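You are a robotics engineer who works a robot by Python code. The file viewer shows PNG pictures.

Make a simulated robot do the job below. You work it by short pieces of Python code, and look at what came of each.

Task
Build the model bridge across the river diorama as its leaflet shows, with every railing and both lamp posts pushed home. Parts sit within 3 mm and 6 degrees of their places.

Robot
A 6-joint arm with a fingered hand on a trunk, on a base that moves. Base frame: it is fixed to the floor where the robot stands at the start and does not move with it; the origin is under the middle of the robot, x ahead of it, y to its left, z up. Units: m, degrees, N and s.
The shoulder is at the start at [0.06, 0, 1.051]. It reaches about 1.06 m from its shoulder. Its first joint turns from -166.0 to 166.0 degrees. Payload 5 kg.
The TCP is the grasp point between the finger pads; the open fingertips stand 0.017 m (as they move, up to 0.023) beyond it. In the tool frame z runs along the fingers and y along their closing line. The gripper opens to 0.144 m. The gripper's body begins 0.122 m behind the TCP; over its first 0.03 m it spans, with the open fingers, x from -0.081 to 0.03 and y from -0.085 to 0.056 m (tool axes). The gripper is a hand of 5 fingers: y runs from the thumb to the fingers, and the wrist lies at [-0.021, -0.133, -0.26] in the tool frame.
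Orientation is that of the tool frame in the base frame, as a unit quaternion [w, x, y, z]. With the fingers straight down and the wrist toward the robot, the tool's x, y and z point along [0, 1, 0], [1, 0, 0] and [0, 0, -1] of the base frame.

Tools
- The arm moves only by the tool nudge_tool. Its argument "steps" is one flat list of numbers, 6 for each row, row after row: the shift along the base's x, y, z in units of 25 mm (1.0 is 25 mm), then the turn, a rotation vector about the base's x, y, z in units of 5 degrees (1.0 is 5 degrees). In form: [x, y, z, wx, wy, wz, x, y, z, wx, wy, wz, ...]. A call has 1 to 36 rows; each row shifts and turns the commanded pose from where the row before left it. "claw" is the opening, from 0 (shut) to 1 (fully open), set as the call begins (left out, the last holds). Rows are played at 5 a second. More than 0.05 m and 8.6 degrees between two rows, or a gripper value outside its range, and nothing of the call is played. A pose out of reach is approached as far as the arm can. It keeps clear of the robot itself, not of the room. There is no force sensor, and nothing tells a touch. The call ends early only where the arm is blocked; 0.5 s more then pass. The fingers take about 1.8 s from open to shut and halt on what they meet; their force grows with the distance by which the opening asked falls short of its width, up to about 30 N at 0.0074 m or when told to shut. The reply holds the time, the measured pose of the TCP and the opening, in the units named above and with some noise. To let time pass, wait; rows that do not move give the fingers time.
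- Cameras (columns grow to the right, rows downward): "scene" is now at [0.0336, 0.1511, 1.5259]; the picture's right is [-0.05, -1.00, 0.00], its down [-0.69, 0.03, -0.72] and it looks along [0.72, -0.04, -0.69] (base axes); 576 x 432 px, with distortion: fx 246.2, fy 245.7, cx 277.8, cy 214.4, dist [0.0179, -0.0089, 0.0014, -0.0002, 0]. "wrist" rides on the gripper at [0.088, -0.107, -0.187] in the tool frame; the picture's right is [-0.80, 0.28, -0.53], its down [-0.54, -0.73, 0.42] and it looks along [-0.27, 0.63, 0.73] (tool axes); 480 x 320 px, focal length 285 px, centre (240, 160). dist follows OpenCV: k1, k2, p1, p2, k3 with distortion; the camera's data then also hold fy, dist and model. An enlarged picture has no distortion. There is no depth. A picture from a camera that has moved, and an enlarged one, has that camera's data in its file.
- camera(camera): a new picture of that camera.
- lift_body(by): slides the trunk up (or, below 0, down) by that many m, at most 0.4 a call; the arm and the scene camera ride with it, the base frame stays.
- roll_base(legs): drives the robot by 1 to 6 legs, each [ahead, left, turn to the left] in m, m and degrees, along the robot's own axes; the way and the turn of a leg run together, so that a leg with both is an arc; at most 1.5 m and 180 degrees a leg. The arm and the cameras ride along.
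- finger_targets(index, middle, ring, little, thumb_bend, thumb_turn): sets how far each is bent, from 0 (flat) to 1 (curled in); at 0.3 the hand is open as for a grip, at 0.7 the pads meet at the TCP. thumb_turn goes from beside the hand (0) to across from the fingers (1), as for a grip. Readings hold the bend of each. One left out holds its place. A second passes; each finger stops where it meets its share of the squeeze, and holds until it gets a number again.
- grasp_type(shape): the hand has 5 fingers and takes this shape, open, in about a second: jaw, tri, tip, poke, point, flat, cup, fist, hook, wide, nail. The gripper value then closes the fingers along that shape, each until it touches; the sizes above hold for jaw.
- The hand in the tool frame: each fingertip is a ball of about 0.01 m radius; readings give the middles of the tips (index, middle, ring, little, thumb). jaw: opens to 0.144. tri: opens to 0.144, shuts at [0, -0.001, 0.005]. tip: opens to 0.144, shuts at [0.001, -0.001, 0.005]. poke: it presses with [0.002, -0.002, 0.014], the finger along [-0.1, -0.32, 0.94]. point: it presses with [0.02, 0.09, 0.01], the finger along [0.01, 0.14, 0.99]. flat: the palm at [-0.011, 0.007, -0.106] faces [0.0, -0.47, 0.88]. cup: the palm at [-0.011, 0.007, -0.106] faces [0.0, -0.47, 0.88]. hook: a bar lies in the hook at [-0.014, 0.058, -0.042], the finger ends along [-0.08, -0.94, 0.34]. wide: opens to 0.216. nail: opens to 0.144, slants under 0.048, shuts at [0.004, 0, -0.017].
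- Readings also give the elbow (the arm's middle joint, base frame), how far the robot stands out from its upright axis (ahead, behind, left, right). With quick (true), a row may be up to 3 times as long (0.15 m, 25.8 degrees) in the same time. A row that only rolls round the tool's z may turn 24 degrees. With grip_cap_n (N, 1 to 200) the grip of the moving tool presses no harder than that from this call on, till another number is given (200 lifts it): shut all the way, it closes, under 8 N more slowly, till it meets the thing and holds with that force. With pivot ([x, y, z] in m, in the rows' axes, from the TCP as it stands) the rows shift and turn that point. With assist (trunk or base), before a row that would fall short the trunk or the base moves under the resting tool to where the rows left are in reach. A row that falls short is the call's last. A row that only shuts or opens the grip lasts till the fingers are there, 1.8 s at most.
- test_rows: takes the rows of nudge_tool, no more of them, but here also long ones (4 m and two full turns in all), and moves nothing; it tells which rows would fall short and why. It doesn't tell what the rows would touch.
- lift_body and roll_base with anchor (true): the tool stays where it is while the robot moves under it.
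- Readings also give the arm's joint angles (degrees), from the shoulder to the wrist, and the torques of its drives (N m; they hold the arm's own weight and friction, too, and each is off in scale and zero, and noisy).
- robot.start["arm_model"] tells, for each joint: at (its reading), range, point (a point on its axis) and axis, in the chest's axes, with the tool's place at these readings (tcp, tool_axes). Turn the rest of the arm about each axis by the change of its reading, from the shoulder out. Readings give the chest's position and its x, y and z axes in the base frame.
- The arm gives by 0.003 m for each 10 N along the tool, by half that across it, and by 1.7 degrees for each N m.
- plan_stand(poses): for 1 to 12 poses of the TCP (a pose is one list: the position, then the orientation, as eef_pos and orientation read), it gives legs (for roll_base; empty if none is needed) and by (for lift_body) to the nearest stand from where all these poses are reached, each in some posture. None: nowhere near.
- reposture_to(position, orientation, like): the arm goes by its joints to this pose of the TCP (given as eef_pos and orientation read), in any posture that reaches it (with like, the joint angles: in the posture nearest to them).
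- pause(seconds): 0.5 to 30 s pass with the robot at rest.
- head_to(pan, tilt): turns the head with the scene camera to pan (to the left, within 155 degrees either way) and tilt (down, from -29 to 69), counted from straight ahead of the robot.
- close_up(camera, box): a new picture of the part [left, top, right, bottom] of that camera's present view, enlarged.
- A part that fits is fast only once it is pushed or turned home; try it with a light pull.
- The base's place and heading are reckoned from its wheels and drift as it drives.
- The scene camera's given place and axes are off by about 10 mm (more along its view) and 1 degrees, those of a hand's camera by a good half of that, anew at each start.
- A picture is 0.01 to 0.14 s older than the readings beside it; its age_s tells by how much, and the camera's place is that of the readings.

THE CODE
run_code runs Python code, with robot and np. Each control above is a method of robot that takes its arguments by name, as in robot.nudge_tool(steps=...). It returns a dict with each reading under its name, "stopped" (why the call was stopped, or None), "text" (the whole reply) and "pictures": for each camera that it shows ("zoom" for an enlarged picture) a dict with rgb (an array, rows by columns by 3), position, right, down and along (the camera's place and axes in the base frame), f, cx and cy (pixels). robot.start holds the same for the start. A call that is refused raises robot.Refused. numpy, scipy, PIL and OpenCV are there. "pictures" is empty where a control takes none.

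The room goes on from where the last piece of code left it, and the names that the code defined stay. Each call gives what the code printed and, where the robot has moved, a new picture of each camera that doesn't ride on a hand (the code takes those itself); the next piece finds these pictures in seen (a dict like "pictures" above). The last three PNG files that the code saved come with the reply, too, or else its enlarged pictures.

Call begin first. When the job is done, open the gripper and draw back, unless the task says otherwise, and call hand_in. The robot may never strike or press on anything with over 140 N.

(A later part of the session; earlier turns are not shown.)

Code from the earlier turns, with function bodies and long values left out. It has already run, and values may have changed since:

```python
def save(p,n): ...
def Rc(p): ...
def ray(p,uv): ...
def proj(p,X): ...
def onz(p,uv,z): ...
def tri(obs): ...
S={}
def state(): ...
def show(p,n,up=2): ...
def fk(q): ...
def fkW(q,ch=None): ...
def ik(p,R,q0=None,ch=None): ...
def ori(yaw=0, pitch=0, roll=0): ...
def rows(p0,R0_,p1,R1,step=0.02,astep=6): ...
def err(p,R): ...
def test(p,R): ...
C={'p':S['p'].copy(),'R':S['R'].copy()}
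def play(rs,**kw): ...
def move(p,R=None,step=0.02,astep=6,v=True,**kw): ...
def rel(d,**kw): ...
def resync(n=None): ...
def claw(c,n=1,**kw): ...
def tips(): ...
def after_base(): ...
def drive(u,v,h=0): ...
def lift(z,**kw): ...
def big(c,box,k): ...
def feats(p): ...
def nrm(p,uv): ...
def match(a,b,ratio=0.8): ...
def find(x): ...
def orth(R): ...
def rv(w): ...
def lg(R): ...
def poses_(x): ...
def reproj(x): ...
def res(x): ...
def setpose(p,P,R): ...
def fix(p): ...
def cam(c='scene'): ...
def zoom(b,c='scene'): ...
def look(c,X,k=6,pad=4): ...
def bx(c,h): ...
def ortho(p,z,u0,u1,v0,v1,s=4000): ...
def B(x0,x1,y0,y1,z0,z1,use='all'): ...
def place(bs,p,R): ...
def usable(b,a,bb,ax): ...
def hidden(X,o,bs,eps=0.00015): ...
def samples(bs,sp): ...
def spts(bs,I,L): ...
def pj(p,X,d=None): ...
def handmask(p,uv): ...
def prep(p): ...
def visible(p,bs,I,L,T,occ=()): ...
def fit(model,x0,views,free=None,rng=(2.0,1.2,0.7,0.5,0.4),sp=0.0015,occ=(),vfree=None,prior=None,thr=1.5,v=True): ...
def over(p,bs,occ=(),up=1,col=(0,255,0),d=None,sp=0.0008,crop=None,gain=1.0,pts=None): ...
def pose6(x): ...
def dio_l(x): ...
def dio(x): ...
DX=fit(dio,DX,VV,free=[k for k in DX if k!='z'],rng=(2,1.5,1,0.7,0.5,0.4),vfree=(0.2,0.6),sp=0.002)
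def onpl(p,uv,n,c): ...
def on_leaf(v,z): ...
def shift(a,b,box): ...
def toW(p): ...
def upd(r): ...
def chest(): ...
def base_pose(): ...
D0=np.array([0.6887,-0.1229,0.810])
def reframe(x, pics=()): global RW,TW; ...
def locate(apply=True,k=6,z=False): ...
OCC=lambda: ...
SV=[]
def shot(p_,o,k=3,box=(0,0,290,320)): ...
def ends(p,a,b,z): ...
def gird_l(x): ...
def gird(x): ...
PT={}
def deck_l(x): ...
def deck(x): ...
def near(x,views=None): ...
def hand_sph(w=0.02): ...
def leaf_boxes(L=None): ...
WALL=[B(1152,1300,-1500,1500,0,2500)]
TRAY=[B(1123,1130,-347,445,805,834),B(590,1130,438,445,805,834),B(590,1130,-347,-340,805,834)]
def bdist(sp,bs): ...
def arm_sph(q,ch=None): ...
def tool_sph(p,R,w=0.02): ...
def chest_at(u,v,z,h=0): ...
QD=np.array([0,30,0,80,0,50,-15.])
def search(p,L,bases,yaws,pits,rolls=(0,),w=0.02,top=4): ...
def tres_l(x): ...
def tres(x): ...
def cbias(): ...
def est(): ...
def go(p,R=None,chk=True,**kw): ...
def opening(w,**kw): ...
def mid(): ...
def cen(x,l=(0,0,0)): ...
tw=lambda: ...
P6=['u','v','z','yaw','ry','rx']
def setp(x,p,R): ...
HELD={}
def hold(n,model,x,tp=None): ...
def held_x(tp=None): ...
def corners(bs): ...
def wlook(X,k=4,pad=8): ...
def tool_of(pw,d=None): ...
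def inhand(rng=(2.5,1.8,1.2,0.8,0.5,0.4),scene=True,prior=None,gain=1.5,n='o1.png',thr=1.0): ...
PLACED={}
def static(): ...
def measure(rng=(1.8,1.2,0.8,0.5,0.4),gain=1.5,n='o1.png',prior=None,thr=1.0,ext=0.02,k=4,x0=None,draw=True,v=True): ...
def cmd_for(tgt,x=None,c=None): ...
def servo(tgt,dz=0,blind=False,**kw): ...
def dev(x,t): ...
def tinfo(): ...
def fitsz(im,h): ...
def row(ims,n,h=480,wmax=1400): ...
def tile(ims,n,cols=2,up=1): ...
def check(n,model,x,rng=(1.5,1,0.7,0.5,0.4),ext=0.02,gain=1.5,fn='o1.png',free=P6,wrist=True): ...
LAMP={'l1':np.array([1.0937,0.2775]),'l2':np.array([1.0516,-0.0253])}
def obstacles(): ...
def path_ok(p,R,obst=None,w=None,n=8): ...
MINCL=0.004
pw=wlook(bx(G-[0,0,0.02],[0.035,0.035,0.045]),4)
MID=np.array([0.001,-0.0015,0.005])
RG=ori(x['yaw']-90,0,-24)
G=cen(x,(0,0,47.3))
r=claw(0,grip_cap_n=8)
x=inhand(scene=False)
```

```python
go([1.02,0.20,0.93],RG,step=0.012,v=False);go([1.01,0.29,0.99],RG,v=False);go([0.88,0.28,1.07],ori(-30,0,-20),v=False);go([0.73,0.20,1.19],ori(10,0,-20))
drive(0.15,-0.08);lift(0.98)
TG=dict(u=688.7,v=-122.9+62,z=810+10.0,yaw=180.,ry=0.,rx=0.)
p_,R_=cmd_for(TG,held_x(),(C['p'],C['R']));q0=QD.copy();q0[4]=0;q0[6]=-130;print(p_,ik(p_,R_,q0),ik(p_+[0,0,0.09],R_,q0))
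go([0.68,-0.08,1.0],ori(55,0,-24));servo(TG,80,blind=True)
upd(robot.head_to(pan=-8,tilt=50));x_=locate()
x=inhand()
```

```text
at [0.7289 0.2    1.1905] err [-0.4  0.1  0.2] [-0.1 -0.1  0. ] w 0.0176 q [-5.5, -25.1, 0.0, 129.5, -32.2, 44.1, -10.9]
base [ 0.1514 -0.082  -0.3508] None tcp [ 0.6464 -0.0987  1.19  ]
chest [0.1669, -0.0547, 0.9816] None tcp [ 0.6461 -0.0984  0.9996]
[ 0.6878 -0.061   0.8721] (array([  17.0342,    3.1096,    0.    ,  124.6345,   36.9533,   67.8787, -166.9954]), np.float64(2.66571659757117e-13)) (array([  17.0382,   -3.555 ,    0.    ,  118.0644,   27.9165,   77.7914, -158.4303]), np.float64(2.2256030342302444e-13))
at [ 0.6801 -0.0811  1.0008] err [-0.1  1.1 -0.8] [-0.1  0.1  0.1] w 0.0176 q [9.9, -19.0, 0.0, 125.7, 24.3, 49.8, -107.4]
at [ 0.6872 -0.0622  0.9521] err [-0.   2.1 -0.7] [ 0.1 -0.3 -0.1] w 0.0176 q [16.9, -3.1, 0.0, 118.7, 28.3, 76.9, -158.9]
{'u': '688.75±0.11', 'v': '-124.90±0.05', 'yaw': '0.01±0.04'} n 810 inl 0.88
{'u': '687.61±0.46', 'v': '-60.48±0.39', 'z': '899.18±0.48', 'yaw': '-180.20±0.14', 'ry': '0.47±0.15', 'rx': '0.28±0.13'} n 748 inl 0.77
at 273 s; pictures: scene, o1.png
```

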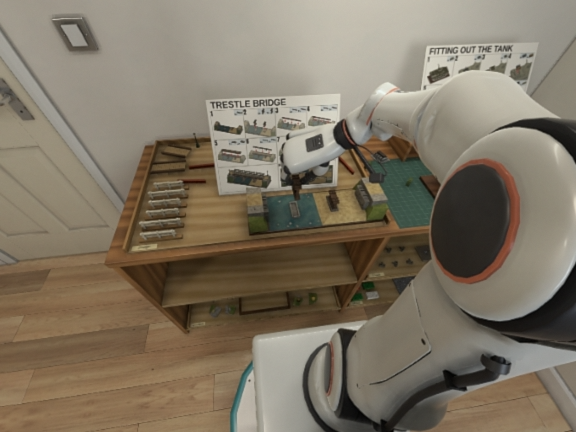

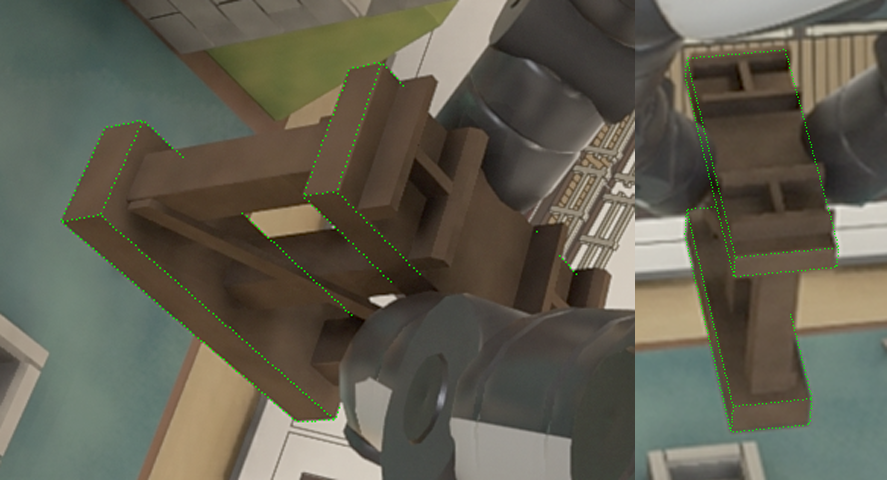

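```python
servo(TG,18,blind=True,step=0.01,v=False);x=measure(v=False);print(dev(x,TG),tinfo())
for dz in (10,9.5):
    servo(TG,dz,step=0.004,v=False);x=measure(v=False,rng=(1,0.7,0.5,0.4));print(dev(x,TG),tinfo())
d=dev(x,TG)
if max(abs(d['u']),abs(d['v']))<0.6 and abs(d['yaw'])<1:
    for dz in (3,0):
        servo(TG,dz,step=0.003,v=False);x=measure(v=False,rng=(0.7,0.5,0.4));print(dev(x,TG),tinfo(),S['r']['joint angles'])
```

```text
{'u': 0.13, 'v': -0.45, 'z': 18.04, 'yaw': 0.23, 'ry': 0.2, 'rx': 0.26} ([0.5, 16.4, 4.8], [-0.3, -18.9, 3.0], array([-177.8,   23.5,   -0.2]))
{'u': -0.26, 'v': 1.43, 'z': 9.54, 'yaw': -2.13, 'ry': -0.34, 'rx': -0.51} ([1.1, 17.6, 5.7], [1.2, -18.5, 3.8], array([-177.3,   23.7,    2. ]))
{'u': 0.09, 'v': -0.84, 'z': 10.25, 'yaw': 0.26, 'ry': 0.21, 'rx': 1.4} ([1.1, 17.6, 5.7], [1.2, -18.6, 4.4], array([-176.1,   23.5,    1.7]))
at 277 s; pictures: scene, o1.png
```

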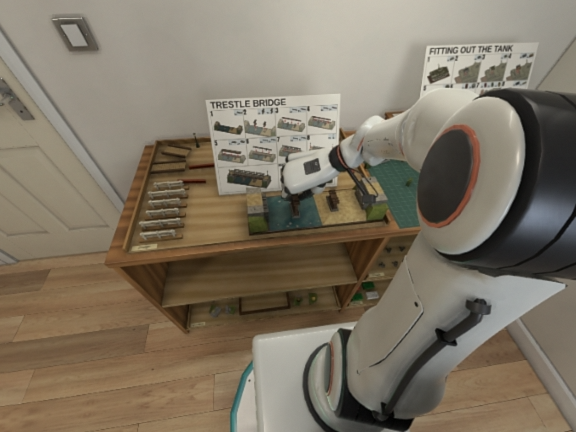

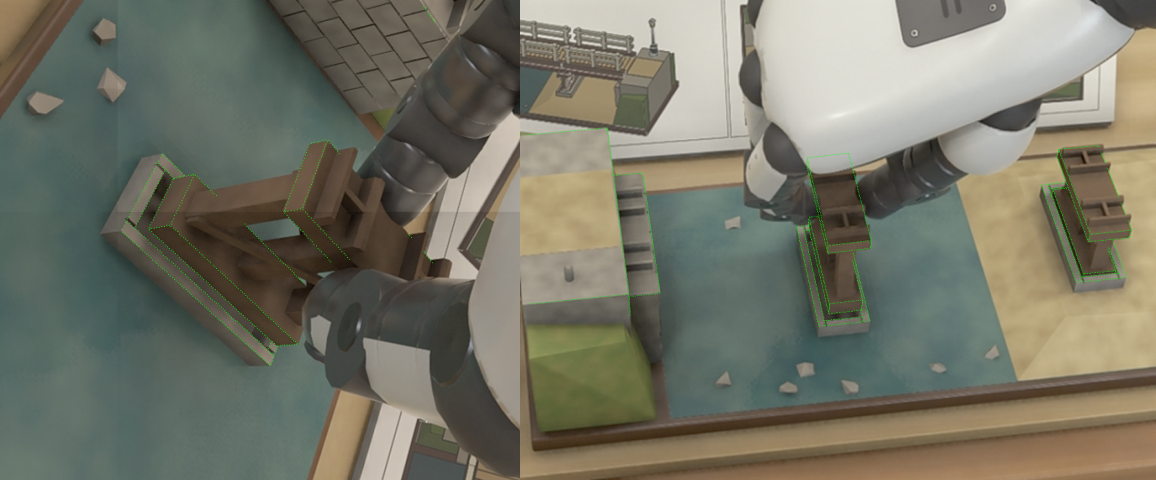

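```python
def align(TG,dz,tol=(0.4,0.4,0.5,0.8),n=5,rng=(1.2,0.8,0.5,0.4),step=0.003,**kw):
    for i in range(n):
        servo(TG,dz,step=step,v=False);x=measure(v=False,rng=rng,**kw);d=dev(x,TG);print(d,tinfo()[:2],round(fit.q,2))
        if abs(d['u'])<tol[0] and abs(d['v'])<tol[1] and abs(d['yaw'])<tol[2] and max(abs(d['rx']),abs(d['ry']))<tol[3]: return True
    return False
if align(TG,9.5):
    servo(TG,3,step=0.003,v=False);x=measure(v=False,rng=(0.7,0.5,0.4));print(dev(x,TG),tinfo())
    servo(TG,-0.3,step=0.003,v=False);x=measure(v=False,rng=(0.7,0.5,0.4));print(dev(x,TG),tinfo(),S['r']['joint angles'])
```

```text
{'u': 0.02, 'v': -0.13, 'z': 8.57, 'yaw': 0.16, 'ry': -0.06, 'rx': 0.22} ([1.1, 17.6, 5.7], [0.1, -18.8, 3.8]) 0.84
{'u': 0.23, 'v': -0.17, 'z': 2.75, 'yaw': 0.07, 'ry': -0.38, 'rx': -0.18} ([1.1, 17.6, 5.7], [0.1, -18.8, 3.8], array([-176. ,   23.8,    1.7]))
{'u': 0.02, 'v': 0.06, 'z': 0.52, 'yaw': -0.12, 'ry': 0.2, 'rx': 0.12} ([1.1, 17.6, 5.7], [0.1, -18.8, 3.8], array([-175.9,   23.7,    1.6])) [17.9, 4.3, 0.0, 123.2, 35.6, 71.1, -169.1]
at 279 s; pictures: scene, o1.png
```

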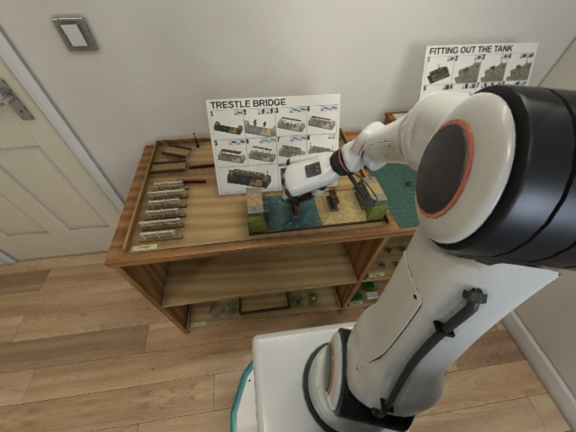

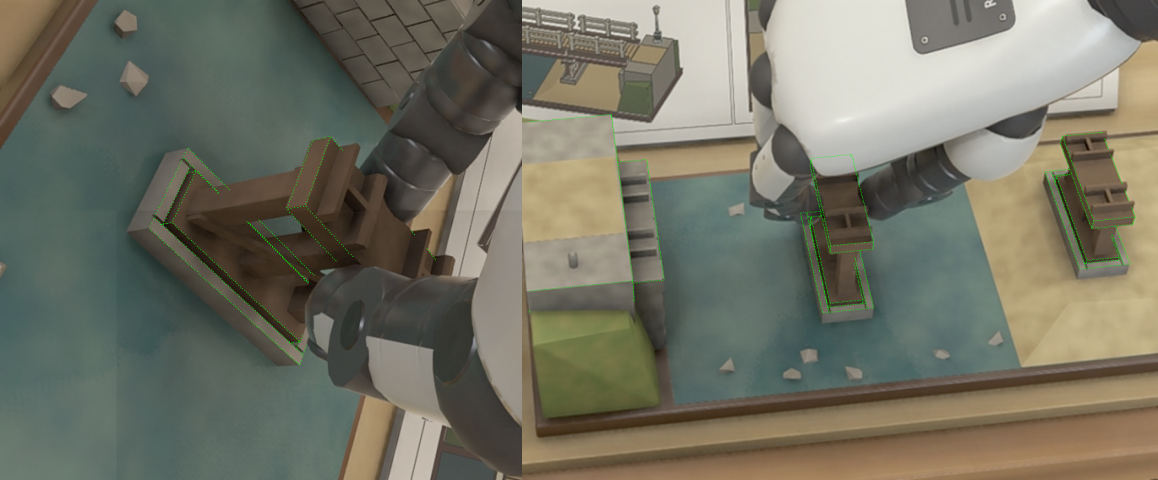

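```python
rel([0,0,-0.4],v=False);opening(0.032)
rel([0,0,12],step=0.004,v=False);rel([20,10,40],step=0.01,v=False)
x=check('tB',tres,dict(PT['tB'],**TG),rng=(1,0.7,0.5,0.4));print(dev(x,TG));PLACED['tB']=(tres,x);PT['tB']=x
```

```text
{'u': 0.32, 'v': 0.27, 'z': 0.13, 'yaw': -0.23, 'ry': 0.71, 'rx': -0.12}
at 283 s; pictures: scene, o1.png
```

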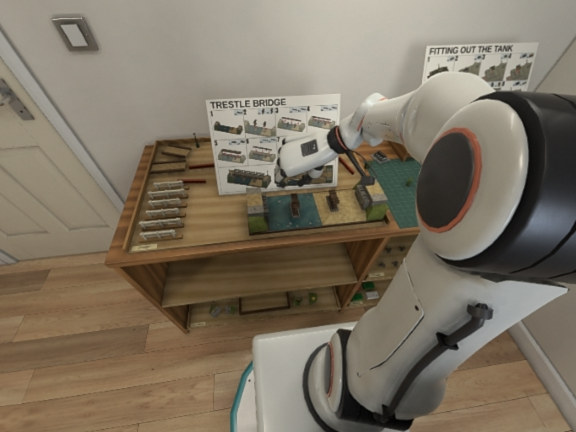

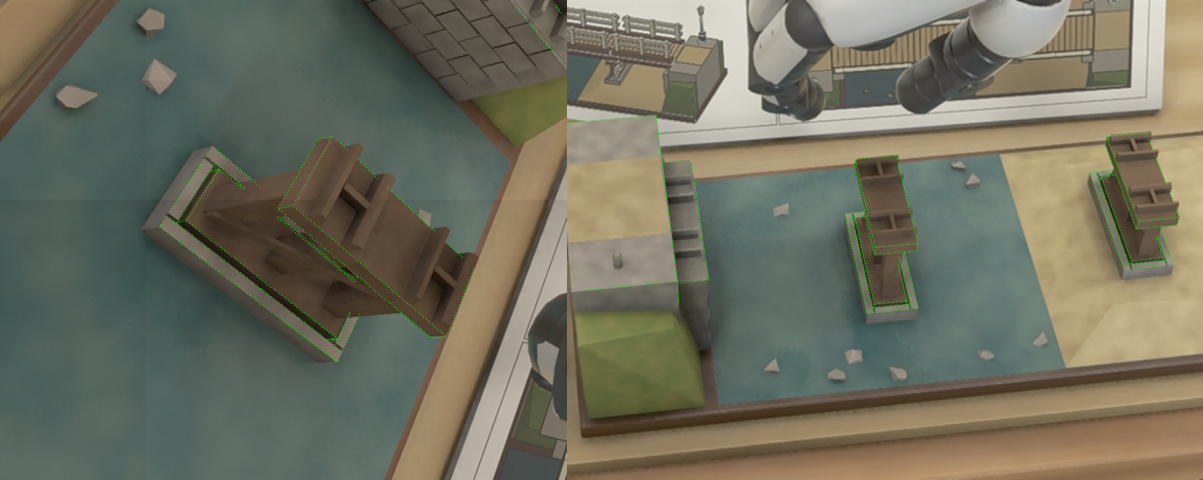

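```python
opening(0.018)
go([0.68,-0.05,1.0],ori(40,0,-10),v=False);go([0.66,-0.05,1.02],ori(0,0,0),v=False)
drive(0.15,0.27);upd(robot.head_to(pan=-15,tilt=48));go([0.70,0.38,1.12],ori(0,0,0),v=False)
x_=locate()
go([0.74,0.30,0.93],ori(0,-15,0));a1=wlook(bx([0.82,0.352,0.828],[0.035,0.068,0.02]),5)
go([0.70,0.20,0.96],ori(10,10,0));a2=wlook(bx([0.70,0.352,0.828],[0.08,0.068,0.02]),4)
upd(robot.head_to(pan=-5,tilt=48));a3=look('scene',bx([0.74,0.352,0.828],[0.13,0.075,0.02]),6)
show(over(a1,[],gain=1.4),'o1.png',1);show(a3,'o2.png',1.5)
```

```text
base [ 0.148   0.2684 -0.4864] None tcp [0.6571 0.2969 1.0202]
{'u': '687.84±0.34', 'v': '-122.65±0.09', 'yaw': '-0.20±0.12'} n 802 inl 0.4
at [0.7386 0.3    0.9298] err [ 0.3 -1.   0.2] [ 0.1  0.1 -0.3] w 0.0174 q [-2.2, -11.5, 0.0, 134.1, -15.2, 6.1, 13.3]
at [0.701  0.1983 0.9599] err [-1.4  0.7  0.2] [-0.2  0.3  0.2] w 0.0174 q [13.9, -2.8, 0.0, 111.7, 0.6, 54.7, -46.3]
at 299 s; pictures: scene, o1.png, o2.png
```

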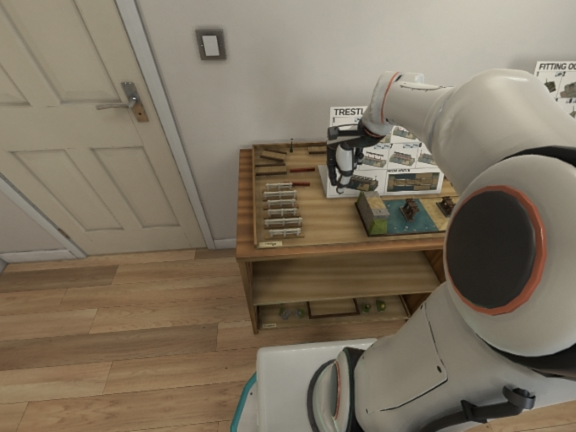

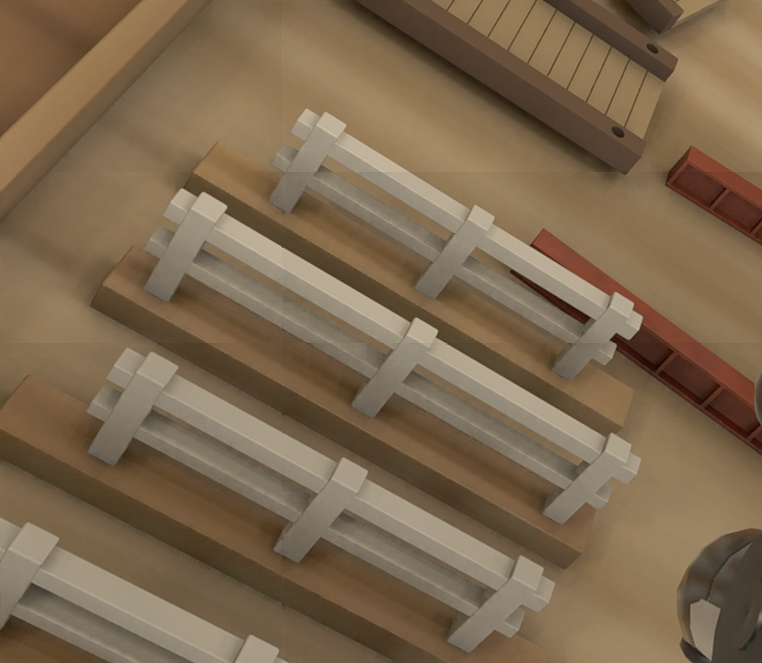

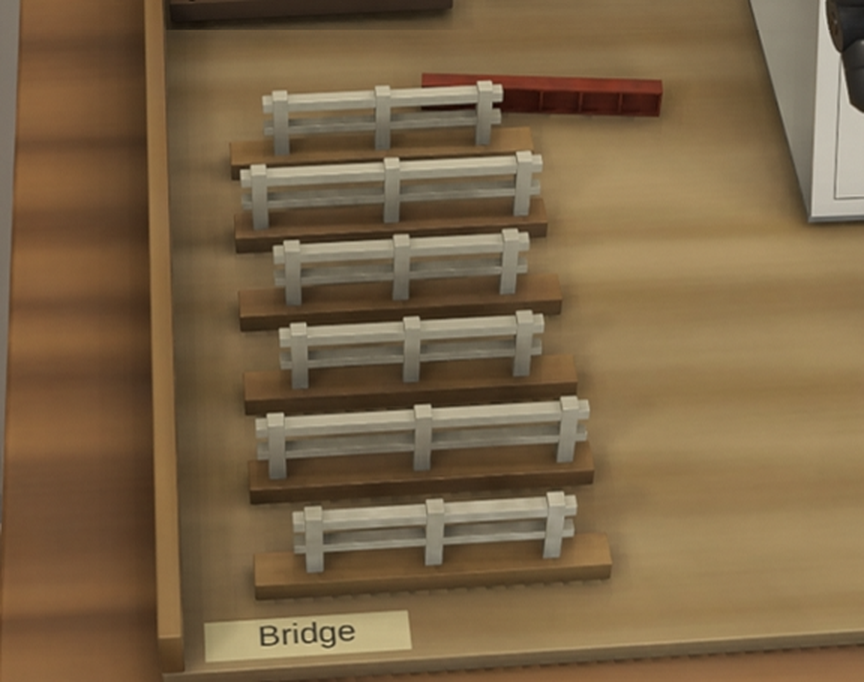

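```python
x_=locate()
def rail_l(x):
    p,H,w,l=x['P']/2,x['H'],x['Rw']/2,x['Sp']/2+x['E'];bs=[]
    for y in(-x['Sp']/2,0,x['Sp']/2): bs.append(B(-p,p,y-p,y+p,0,H,'all'))
    bs.append(B(-w,w,-l,l,x['T1']-x['Rh'],x['T1'],'all'));bs.append(B(-w,w,-l,l,x['T2']-x['Rh'],x['T2'],'all'))
    return bs
def rail(x): return place(rail_l(x),*pose6(x))
def T3(p1,p2): return tri([(a1,p1),(a3,(p2[0]/1.5,p2[1]/1.5))])
print('post top',T3((331,122),(280,94)),T3((621,301),(485,84)),'post foot front-left',T3((269,200),(274,155)),'rail end',T3((305,109),(263,96)),'mid rail',T3((283,145),(265,122)),'holder',T3((134,247),(237,212)),T3((100,286),(235,231)))
for i,uv in enumerate([(435,503),(422,408),(412,320),(402,238),(392,161),(383,89)]): print(i,onz(a3,(uv[0]/1.5,uv[1]/1.5),0.8445))
```

```text
{'u': '688.53±0.20', 'v': '-122.45±0.07', 'yaw': '0.00±0.07'} n 802 inl 0.56
post top (array([0.8297, 0.3951, 0.8623]), [0.4, 0.4]) (array([0.8561, 0.3108, 0.8388]), [0.3, 0.3]) post foot front-left (array([0.8402, 0.3978, 0.8207]), [0.2, 0.2]) rail end (array([0.8361, 0.4015, 0.8559]), [0.5, 0.5]) mid rail (array([0.8317, 0.4012, 0.8466]), [0.1, 0.1]) holder (array([0.7982, 0.4142, 0.8309]), [0.2, 0.2]) (array([0.7803, 0.4147, 0.8376]), [1.1, 1.1])
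0 [0.6392 0.3536 0.8445]
1 [0.6816 0.3538 0.8445]
2 [0.7238 0.3533 0.8445]
3 [0.7659 0.3531 0.8445]
4 [0.8081 0.3531 0.8445]
5 [0.8502 0.353  0.8445]
at 299 s; pictures: 761_zoom.png, 762_zoom.png
```

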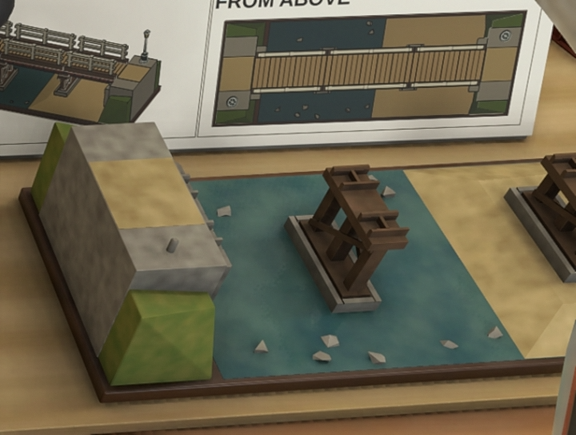

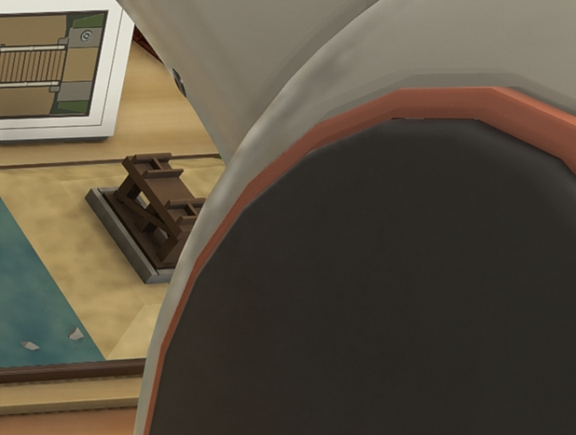

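```python
print(tri([(a1,(331,122)),(SV[2],(221,758))]),tri([(a1,(480,215)),(SV[2],(337,810))]),tri([(a1,(621,301)),(SV[2],(443,861))]))
RD=dict(P=6.,H=28.,Rw=4.4,Rh=4.,T1=26.5,T2=14.,E=7.)
x=dict(RD,u=846.5,v=353.,z=820.,yaw=0.,Sp=83.)
def holder(x): return place([B(-7,7,-61,61,-9.5,0,'t')],*pose6(x))
vs=[a1,a3,SV[0],SV[1],SV[2],SV[3]]
x=fit(rail,x,vs,free=['u','v','z','Sp']+list(RD),rng=(2.5,2,1.5,1,0.7,0.5,0.4),vfree=(0.5,1.2),sp=0.001,prior=dict(z=2))
row([over(p,rail(x),d=d,up=2,crop=30) for p,d in [(vs[0],fit.DV[0]),(vs[3],fit.DV[3])]],'o1.png',600)
```

```text
(array([0.8467, 0.3951, 0.8466]), [0.5, 0.5]) (array([0.8472, 0.3534, 0.846 ]), [1.0, 1.0]) (array([0.8467, 0.312 , 0.847 ]), [1.5, 1.5])
{'u': '846.24±0.37', 'v': '353.48±0.30', 'z': '819.98±0.72', 'Sp': '82.06±0.15', 'P': '5.80±0.05', 'H': '29.32±0.40', 'Rw': '5.19±0.05', 'Rh': '4.43±0.08', 'T1': '27.42±0.37', 'T2': '15.06±0.37', 'E': '6.93±0.08'} n 4705 inl 0.85
at 299 s; pictures: o1.png
```

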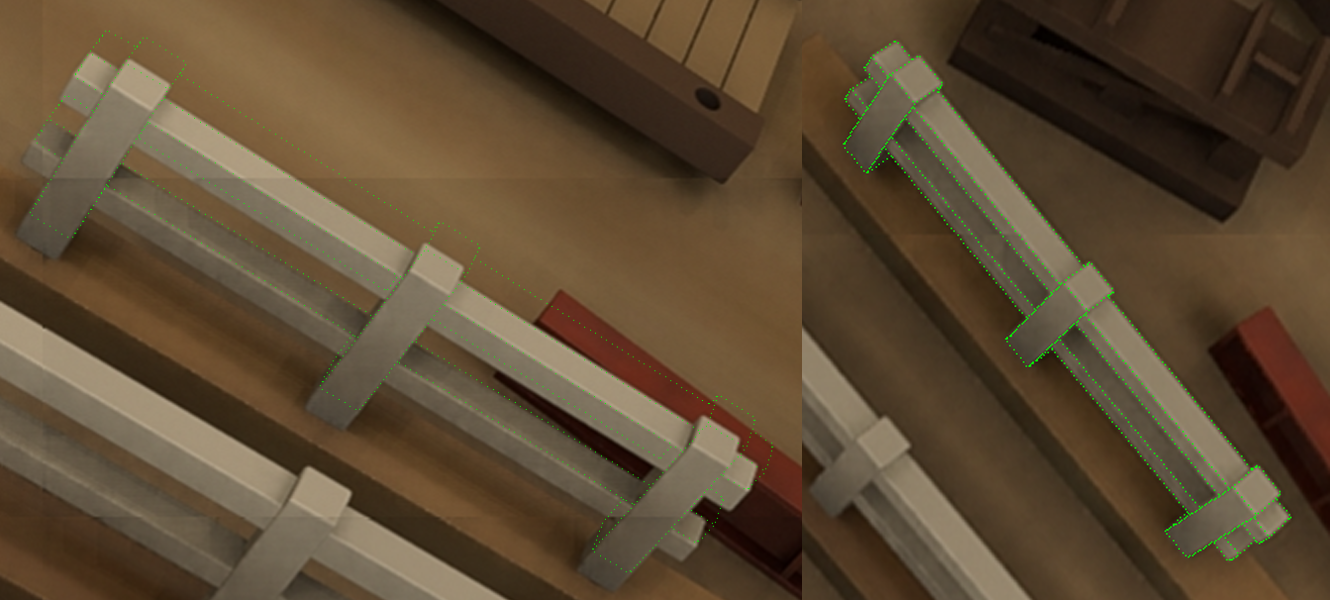

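```python
RD=dict(P=5.9,H=29.3,Rw=5.1,Rh=4.4,T1=27.4,T2=15.0,E=7.)
for i in range(6): PT[f'r{i}']=dict(RD,u=636.3+42*i,v=353.4,z=820.,yaw=0.,Sp=103.2 if i in(1,4) else 82.2)
INTRAY={f'r{i}' for i in range(6)}
def obstacles():
    o=leaf_boxes()+WALL+TRAY+[B(636,741,42,89,810,895),B(636,741,-335,-288,810,895)]
    for u,v in LAMP.values(): o=o+[B(u*1000-8,u*1000+8,v*1000-8,v*1000+8,810,878)]
    for n in INTRAY:
        x=PT[n];o=o+[B(x['u']-3,x['u']+3,x['v']-x['Sp']/2-7,x['v']+x['Sp']/2+7,810,849.5)]
    return o
for n in ('g1','g2','g3','g4','g5','g6'): PT[n].update(z=810.5,W=8.,H=13.6,L=121. if n in('g1','g3') else 100.)
PT['g4'].update(v=249.3)
x=PT['g5']
for off in (0,-5,-10):
    for roll in (0,-8,8):
        RG=ori(x['yaw'],0,roll);G=cen(x,(0,off,10.3));ts=tool_sph(G-RG@MID,RG,0.018)
        print(off,roll,round(bdist(ts,leaf_boxes())*1000),round(bdist(ts,obstacles()[-6:])*1000),ik(G-RG@MID,RG)[0].round(0))
```

```text
0 0 19 6 [ -2.  23.   0. 102. -21.  22.  15.]
0 -8 36 2 [ -5.  24.   0. 101. -42.  28.  31.]
0 8 1 10 [  2.  23.   0. 103.   9.  20. -10.]
-5 0 14 11 [ -1.  23.   0. 102. -20.  22.  14.]
-5 -8 31 7 [ -5.  24.   0. 101. -42.  27.  30.]
-5 8 -4 15 [  3.  23.   0. 103.  10.  20. -11.]
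-10 0 10 16 [ -1.  23.   0. 102. -19.  21.  13.]
-10 -8 27 12 [ -4.  24.   0. 101. -41.  27.  29.]
-10 8 -9 19 [  3.  23.   0. 103.  11.  20. -13.]
at 299 s; pictures: none, as the robot has not moved
```

```python
def hover(n,model,l,RG,h=0.025,w=None,ext=(0.02,0.06,0.02),rng=(2.5,1.5,1,0.6,0.4),k=4):
    x=PT[n];G=cen(x,l)
    if w is not None: opening(w)
    go(G-RG@MID+[0,0,h],RG,step=0.012,v=False)
    pw=wlook(np.r_[corners(model(x)),[G+[0,0,h]]],k);x1=fit(model,x,[pw],free=['u','v','yaw'],rng=rng,thr=1.0,prior=dict(u=3,v=3,yaw=3),sp=0.001);q=fit.q
    row([over(pw,model(x1),gain=1.4,pts=tw())],'o0.png',420);PT[n]=x1;hover.pw=pw;return q
def grab(n,model,l,RG,cap=8,liftv=(0,0,25),scene=False):
    x=PT[n];G=cen(x,l)
    go(G-RG@MID+[0,0,0.008],RG,step=0.006,v=False);go(G-RG@MID,RG,step=0.004,v=False)
    r=claw(0,grip_cap_n=cap);hold(n,model,x);print('width',r['grip_width'],tinfo())
    rel([0,0,6],step=0.003,v=False);rel(liftv,step=0.008,v=False)
    x=inhand(scene=scene);print((HELD['p']*1000).round(1),tinfo());return x
RG=ori(PT['g5']['yaw'],0,-3);l=(0,-6,10.3)
go([0.84,0.29,0.96],RG,v=False)
q=hover('g5',gird,l,RG,h=0.04,w=0.019)
if q>0.6:
    RG=ori(PT['g5']['yaw'],0,-3);x=grab('g5',gird,l,RG,liftv=(5,-5,40),scene=True)
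```

```text
{'u': '873.81±0.07', 'v': '284.93±0.10', 'yaw': '-6.82±0.15'} n 156 inl 0.9
width 0.0039 ([3.2, 14.1, 6.2], [0.0, -13.6, 5.0], array([-177.,   -0.,   90.]))
{'u': '878.40±0.81', 'v': '279.21±0.49', 'z': '855.38±1.07', 'yaw': '-3.73±0.46', 'ry': '7.11±0.92', 'rx': '-0.32±0.50'} n 390 inl 0.76
[ 6.9 -1.9 16.6] ([2.3, 12.3, 5.4], [-0.5, -12.3, 3.9], array([-177.3,   -6.9,   86.5]))
at 311 s; pictures: scene, o0.png, o1.png
```

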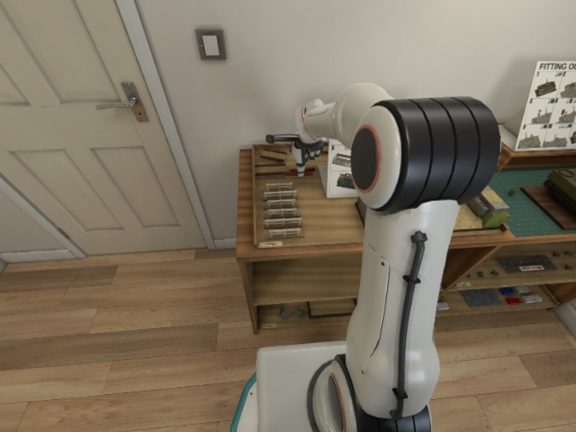

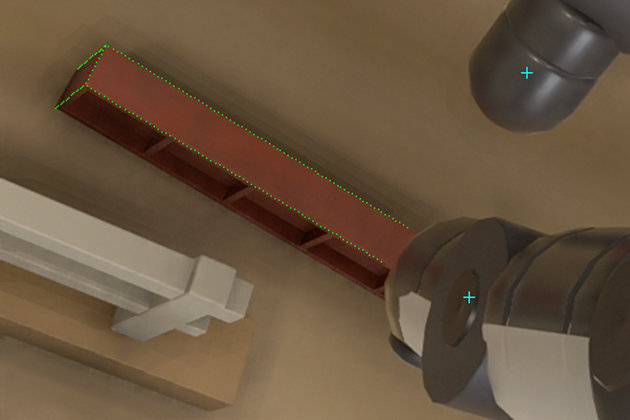

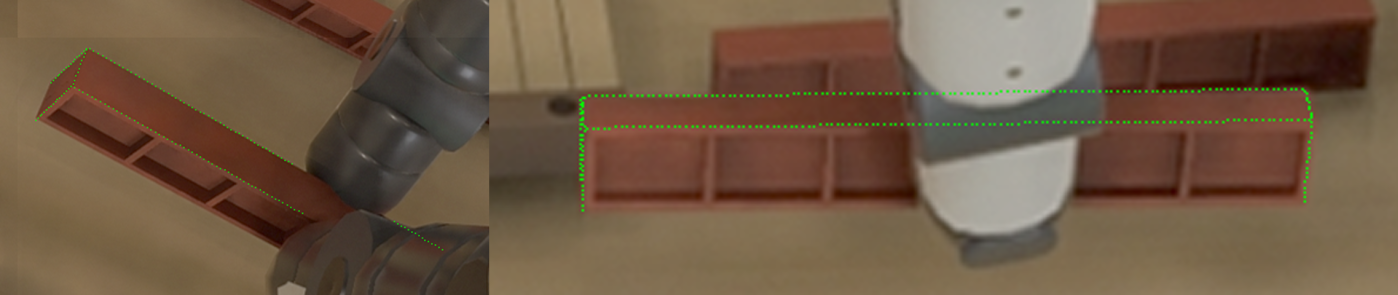

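```python
def gird_l(x): return [B(-x['W']/2,x['W']/2,-x['L']/2,x['L']/2,0,x['H'],'all')]
def ribs():
    bs=[]
    for s in(-1,1):
        for X in(-17,17):
            for k in(-1,1): bs.append(B(X+k*4.6,X+k*6.7,s*151,s*165,59.8,64.5,'none'))
    return place(bs,D0,np.eye(3))
def static(): return dio(DX)+ribs()+[b for m,x in PLACED.values() for b in m(x)]
go([0.84,0.27,0.97],ori(0,0,0),v=False);go([0.70,0.24,1.08],ori(0,0,0),v=False)
drive(0.10,-0.03);lift(0.88);upd(robot.head_to(pan=-18,tilt=40))
go([0.69,-0.02,0.96],ori(0,0,0));x_=locate()
x=inhand();print(tinfo())
```

```text
base [ 0.0994 -0.0314 -0.4919] None tcp [ 0.6483 -0.0584  1.0792]
chest [0.1042, -0.0149, 0.88] None tcp [ 0.6499 -0.0594  0.979 ]
at [ 0.6881 -0.0197  0.9608] err [ 1.9 -0.3 -0.8] [ 0.1 -0.3  0.1] w 0.0032 q [0.6, -8.5, 0.0, 106.0, -13.5, 53.5, -15.6]
{'u': '687.36±0.16', 'v': '-126.73±0.06', 'yaw': '-0.04±0.06'} n 812 inl 0.69
{'u': '689.96±0.60', 'v': '-8.59±0.38', 'z': '943.34±0.82', 'yaw': '0.80±0.28', 'ry': '-3.56±0.42', 'rx': '2.75±0.29'} n 552 inl 0.79
([2.3, 12.3, 5.4], [1.1, -12.9, 4.2], array([-177.1,    3.9,   89.2]))
at 321 s; pictures: scene, o1.png
```

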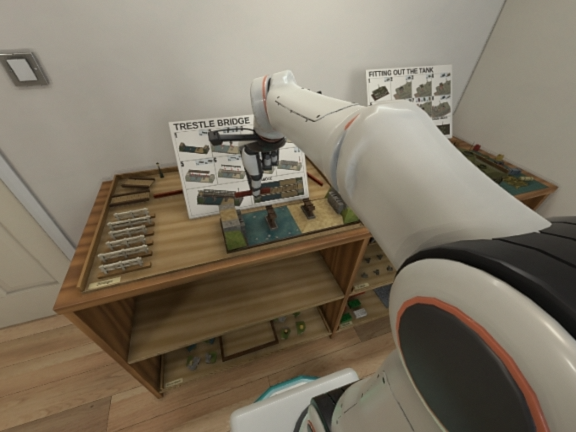

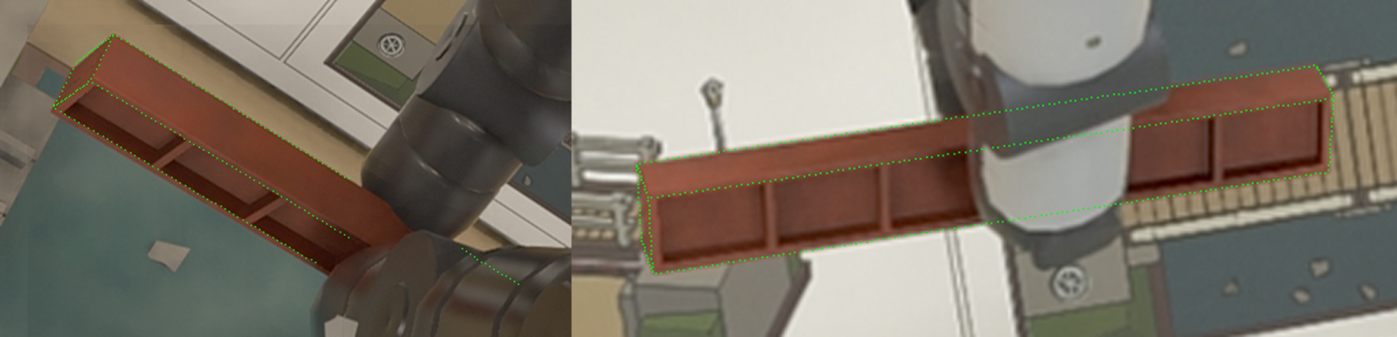

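```python
def T_(X,Y,z,yaw=0.): return dict(u=688.7+X,v=-122.9+Y,z=810+z,yaw=yaw,ry=0.,rx=0.)
TG=T_(17,114,60.0)
servo(dict(TG,v=TG['v']-3),25,blind=True,step=0.01,v=False);x=measure(v=False);print(dev(x,TG),tinfo())
servo(dict(TG,v=TG['v']-2),10,step=0.005,v=False);x=measure(v=False);print(dev(x,TG),tinfo())
ok=align(TG,7,tol=(0.35,0.4,0.35,1.2));print(ok)
```

```text
{'u': 2.13, 'v': -3.86, 'z': 22.12, 'yaw': -0.08, 'ry': -0.21, 'rx': 0.36} ([2.3, 12.3, 5.4], [1.1, -12.9, 4.2], array([-177. ,    4. ,   89.2]))
{'u': -0.35, 'v': -2.13, 'z': 10.25, 'yaw': 0.08, 'ry': 0.15, 'rx': 0.1} ([2.3, 12.3, 5.4], [1.1, -12.9, 4.2], array([-176.8,    3.8,   89.1]))
{'u': -0.37, 'v': 1.06, 'z': 8.47, 'yaw': 1.2, 'ry': -0.83, 'rx': -0.07} ([2.7, 11.1, 5.4], [0.3, -13.1, 4.1]) 0.88
{'u': 0.1, 'v': -0.57, 'z': 6.26, 'yaw': 0.23, 'ry': -0.29, 'rx': 0.19} ([2.7, 11.1, 5.4], [0.3, -13.1, 4.1]) 0.88
{'u': -0.36, 'v': -0.35, 'z': 7.04, 'yaw': 0.04, 'ry': -0.11, 'rx': -0.44} ([2.7, 11.1, 5.4], [0.3, -13.1, 4.1]) 0.86
{'u': -0.17, 'v': -0.56, 'z': 7.71, 'yaw': -0.04, 'ry': 0.03, 'rx': 0.56} ([2.7, 11.1, 5.4], [0.3, -13.1, 4.1]) 0.88
{'u': -0.87, 'v': 0.02, 'z': 7.33, 'yaw': 0.31, 'ry': 0.15, 'rx': -0.1} ([2.7, 11.1, 5.4], [0.3, -13.1, 4.1]) 0.88
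False
at 327 s; pictures: scene, o1.png
```

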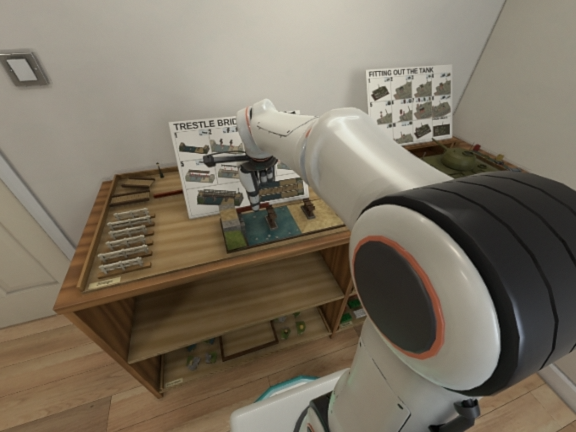

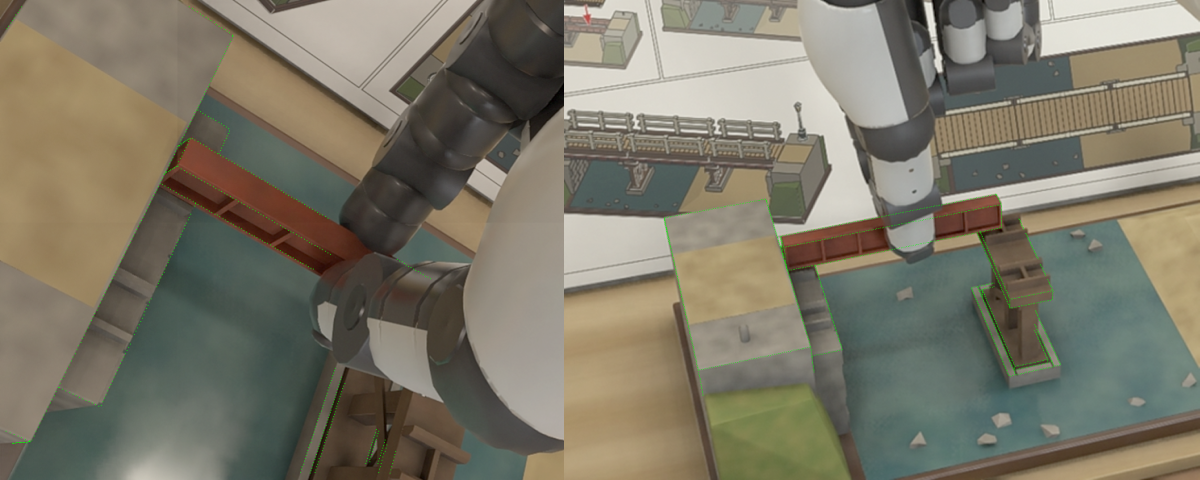

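```python
def blend(x,TG,g=0.7):
    # part of the measured lateral error is noise: correct only a share of it
    d=dev(x,TG);y=dict(TG)
    for k in ('u','v','yaw','ry','rx'): y[k]=TG[k]+d[k]*(1-g)
    return y
def step_to(TG,dz,g=0.7,rng=(1,0.7,0.5,0.4),step=0.003,**kw):
    servo(blend(measure.x,TG,g),dz,step=step,v=False);x=measure(v=False,rng=rng,**kw);print(dz,dev(x,TG),tinfo()[:2],round(fit.q,2));return x
x=step_to(TG,3.5);x=step_to(TG,0.0,g=0.5)
```

```text
3.5 {'u': 0.92, 'v': -0.13, 'z': 2.93, 'yaw': -0.09, 'ry': 0.06, 'rx': -0.18} ([2.7, 11.1, 5.4], [0.3, -13.1, 4.1]) 0.88
0.0 {'u': 0.59, 'v': 0.19, 'z': 0.71, 'yaw': -0.28, 'ry': -0.56, 'rx': 0.14} ([2.7, 11.1, 5.4], [0.3, -13.1, 4.1]) 0.89
at 328 s; pictures: scene, o1.png
```

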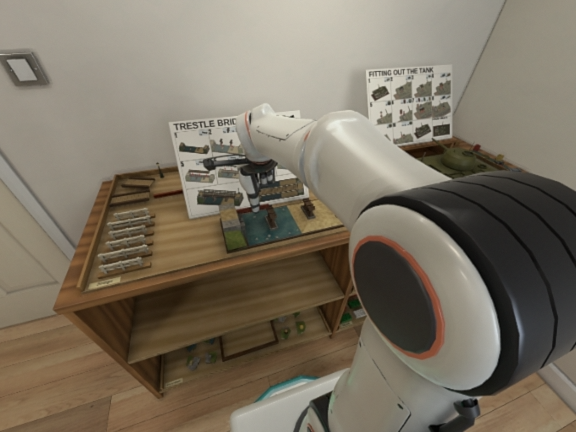

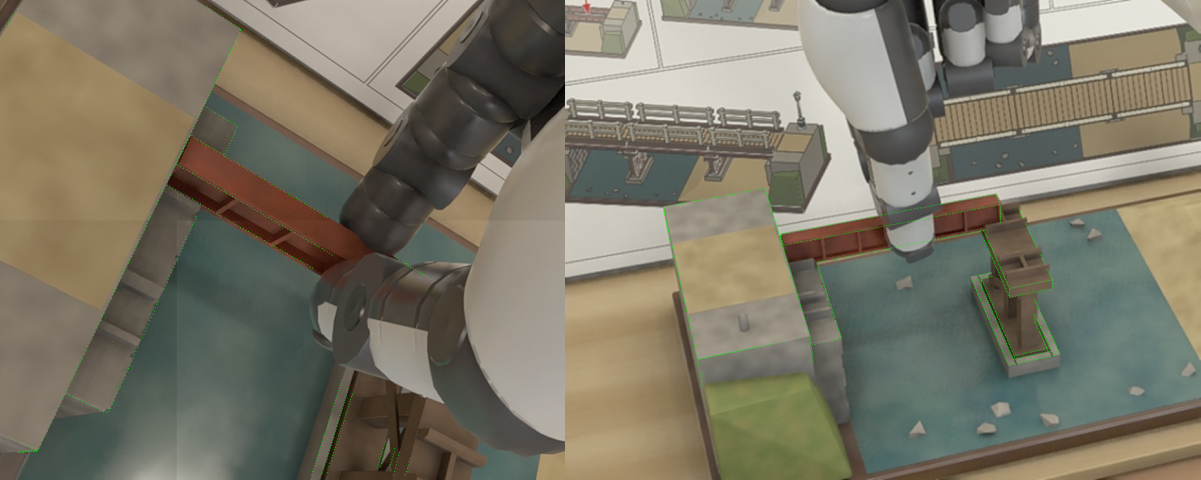

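```python
def check(n,model,x,rng=(1.5,1,0.7,0.5,0.4),ext=0.02,gain=1.5,fn='o1.png',free=P6,wrist=True):
    cs=corners(model(x));cs2=np.r_[cs+[ext,ext,0],cs-[ext,ext,0.01],cs+[ext,-ext,0],cs-[ext,-ext,0.01]]
    vs=([wlook(cs2,4)] if wrist else [])+[look('scene',np.r_[cs2,cs+[0,0.05,0],cs-[0,0.05,0]])];st=dio(DX)+ribs()+[b for k,(m,y) in PLACED.items() if k!=n for b in m(y)]
    fit(lambda y:st,{},vs,free=[],rng=(1.5,1,0.6,0.4),vfree=(0.5,1.2),occ=model(x),v=False)
    for p,d in zip(vs,fit.DV): setpose(p,p['position']+d[:3]/1000,rv(d[3:]/1000)@Rc(p))
    x=fit(lambda y:st+model(y),dict(dict(rx=0.,ry=0.),**x),vs,free=free,rng=rng,vfree=(0.25,0.6),thr=1.0,prior=dict(u=1.5,v=1.5,z=1.5,yaw=3,rx=3,ry=3),sp=0.001,v=False)
    for p,d in zip(vs,fit.DV): setpose(p,p['position']+d[:3]/1000,rv(d[3:]/1000)@Rc(p))
    row([over(p,st+model(x),gain=gain,up=1 if p['cam']=='wrist' else 1.6) for p in vs],fn);check.vs=vs;return x
def release(TG,w,down=0.6,away=(0,-30,35)):
    n,m=HELD['n'],HELD['model']
    if down: rel([0,0,-down],v=False)
    opening(w);print(tinfo()[:2])
    rel([0,0,10],step=0.003,v=False);rel([0,0,12],step=0.006,v=False);rel(away,step=0.012,v=False)
    x=check(n,m,dict(PT[n],**TG));print('placed',n,dev(x,TG),round(fit.q,2));PLACED[n]=(m,x);PT[n]=x;return x
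x=release(TG,0.016,away=(10,-50,25))
```

```text
([1.1, 18.0, 5.2], [0.0, -18.7, 3.6])
placed g5 {'u': 0.4, 'v': -0.04, 'z': -0.06, 'yaw': -0.07, 'ry': -2.42, 'rx': 0.34} 0.88
at 333 s; pictures: scene, o1.png
```

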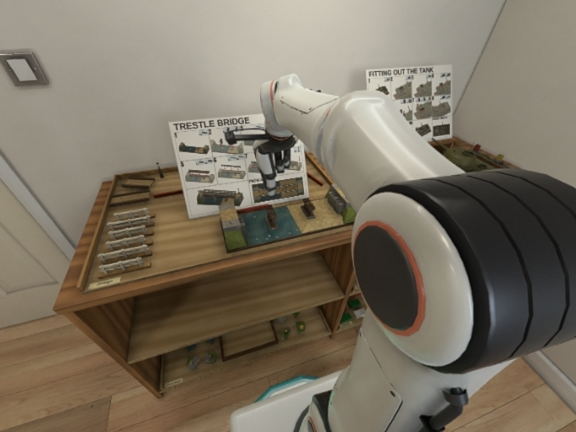

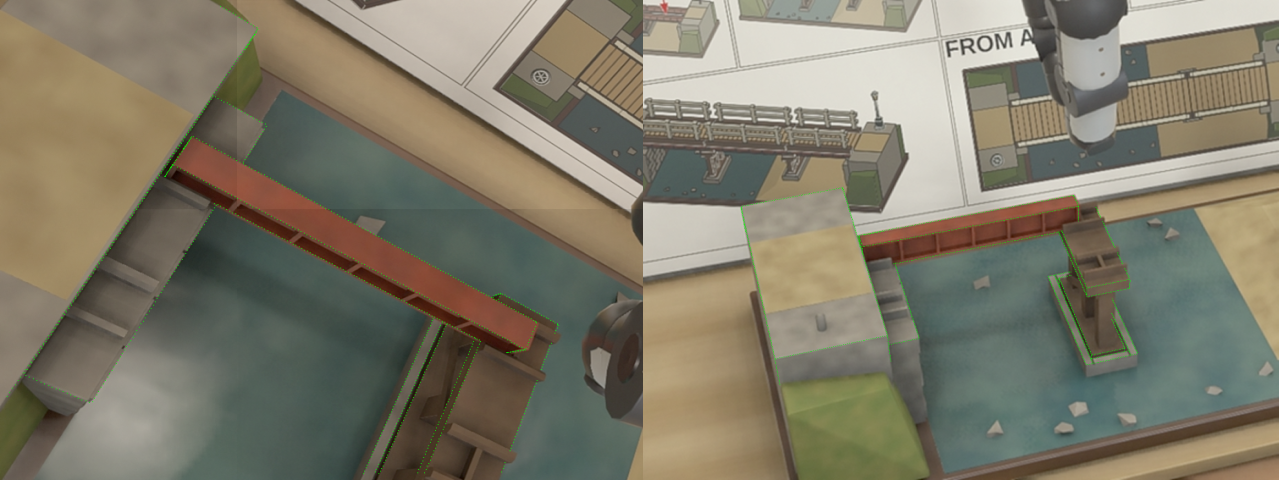

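```python
PT['g5'].update(ry=0.,rx=0.,u=705.7);PLACED['g5']=(gird,PT['g5'])
go([0.68,-0.02,0.98],ori(0,0,0),v=False);lift(1.02);drive(0.20,0.27);upd(robot.head_to(pan=-15,tilt=46))
go([0.78,0.34,1.08],ori(0,0,-10),v=False);x_=locate()
x=PT['g4']
for off in (0,5):
    for roll in (-10,-15,-20):
        RG=ori(x['yaw'],-3,roll);G=cen(x,(0,off,10.3));ts=tool_sph(G-RG@MID,RG,0.018);q=ik(G-RG@MID,RG)[0]
        print(off,roll,round(bdist(ts,leaf_boxes()[:1])*1000),round(bdist(arm_sph(q),leaf_boxes())*1000),q.round(0))
RG=ori(x['yaw'],-3,-18);l=(0,2,10.3)
go([0.93,0.29,0.95],RG,v=False)
q=hover('g4',gird,l,RG,h=0.03,w=0.019)
if q>0.6:
    RG=ori(PT['g4']['yaw'],-3,-18);x=grab('g4',gird,l,RG,liftv=(0,15,40),scene=True)
```

```text
chest [0.1047, -0.0156, 1.0192] None tcp [ 0.6797 -0.0184  1.1196]
base [ 0.2003  0.2727 -0.413 ] None tcp [0.779  0.2814 1.1206]
{'u': '688.98±0.32', 'v': '-121.44±0.09', 'yaw': '0.02±0.11'} n 803 inl 0.4
0 -10 20 68 [ -0.  29.   0. 100. -37.  14.  22.]
0 -15 33 82 [ -3.  30.   0. 100. -58.  17.  39.]
0 -20 46 97 [ -5.  30.   0. 100. -71.  22.  48.]
5 -10 25 71 [ -1.  29.   0. 100. -38.  14.  24.]
5 -15 38 85 [ -3.  30.   0. 100. -58.  18.  40.]
5 -20 51 101 [ -5.  30.   0. 100. -71.  23.  48.]
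{'u': '954.05±0.07', 'v': '250.86±0.10', 'yaw': '1.91±0.14'} n 220 inl 0.75
width 0.004 ([1.8, 10.3, 5.6], [0.1, -13.4, 4.2], array([-162. ,   -2.9,   89. ]))
{'u': '953.82±0.86', 'v': '265.26±0.70', 'z': '855.13±1.03', 'yaw': '0.88±0.78', 'ry': '-4.97±0.73', 'rx': '-2.58±0.82'} n 520 inl 0.53
[ 1.7 -3.1 17.6] ([1.8, 10.3, 5.6], [-0.6, -14.9, 5.3], array([-164.6,    1.5,   91.5]))
at 353 s; pictures: scene, o0.png, o1.png
```

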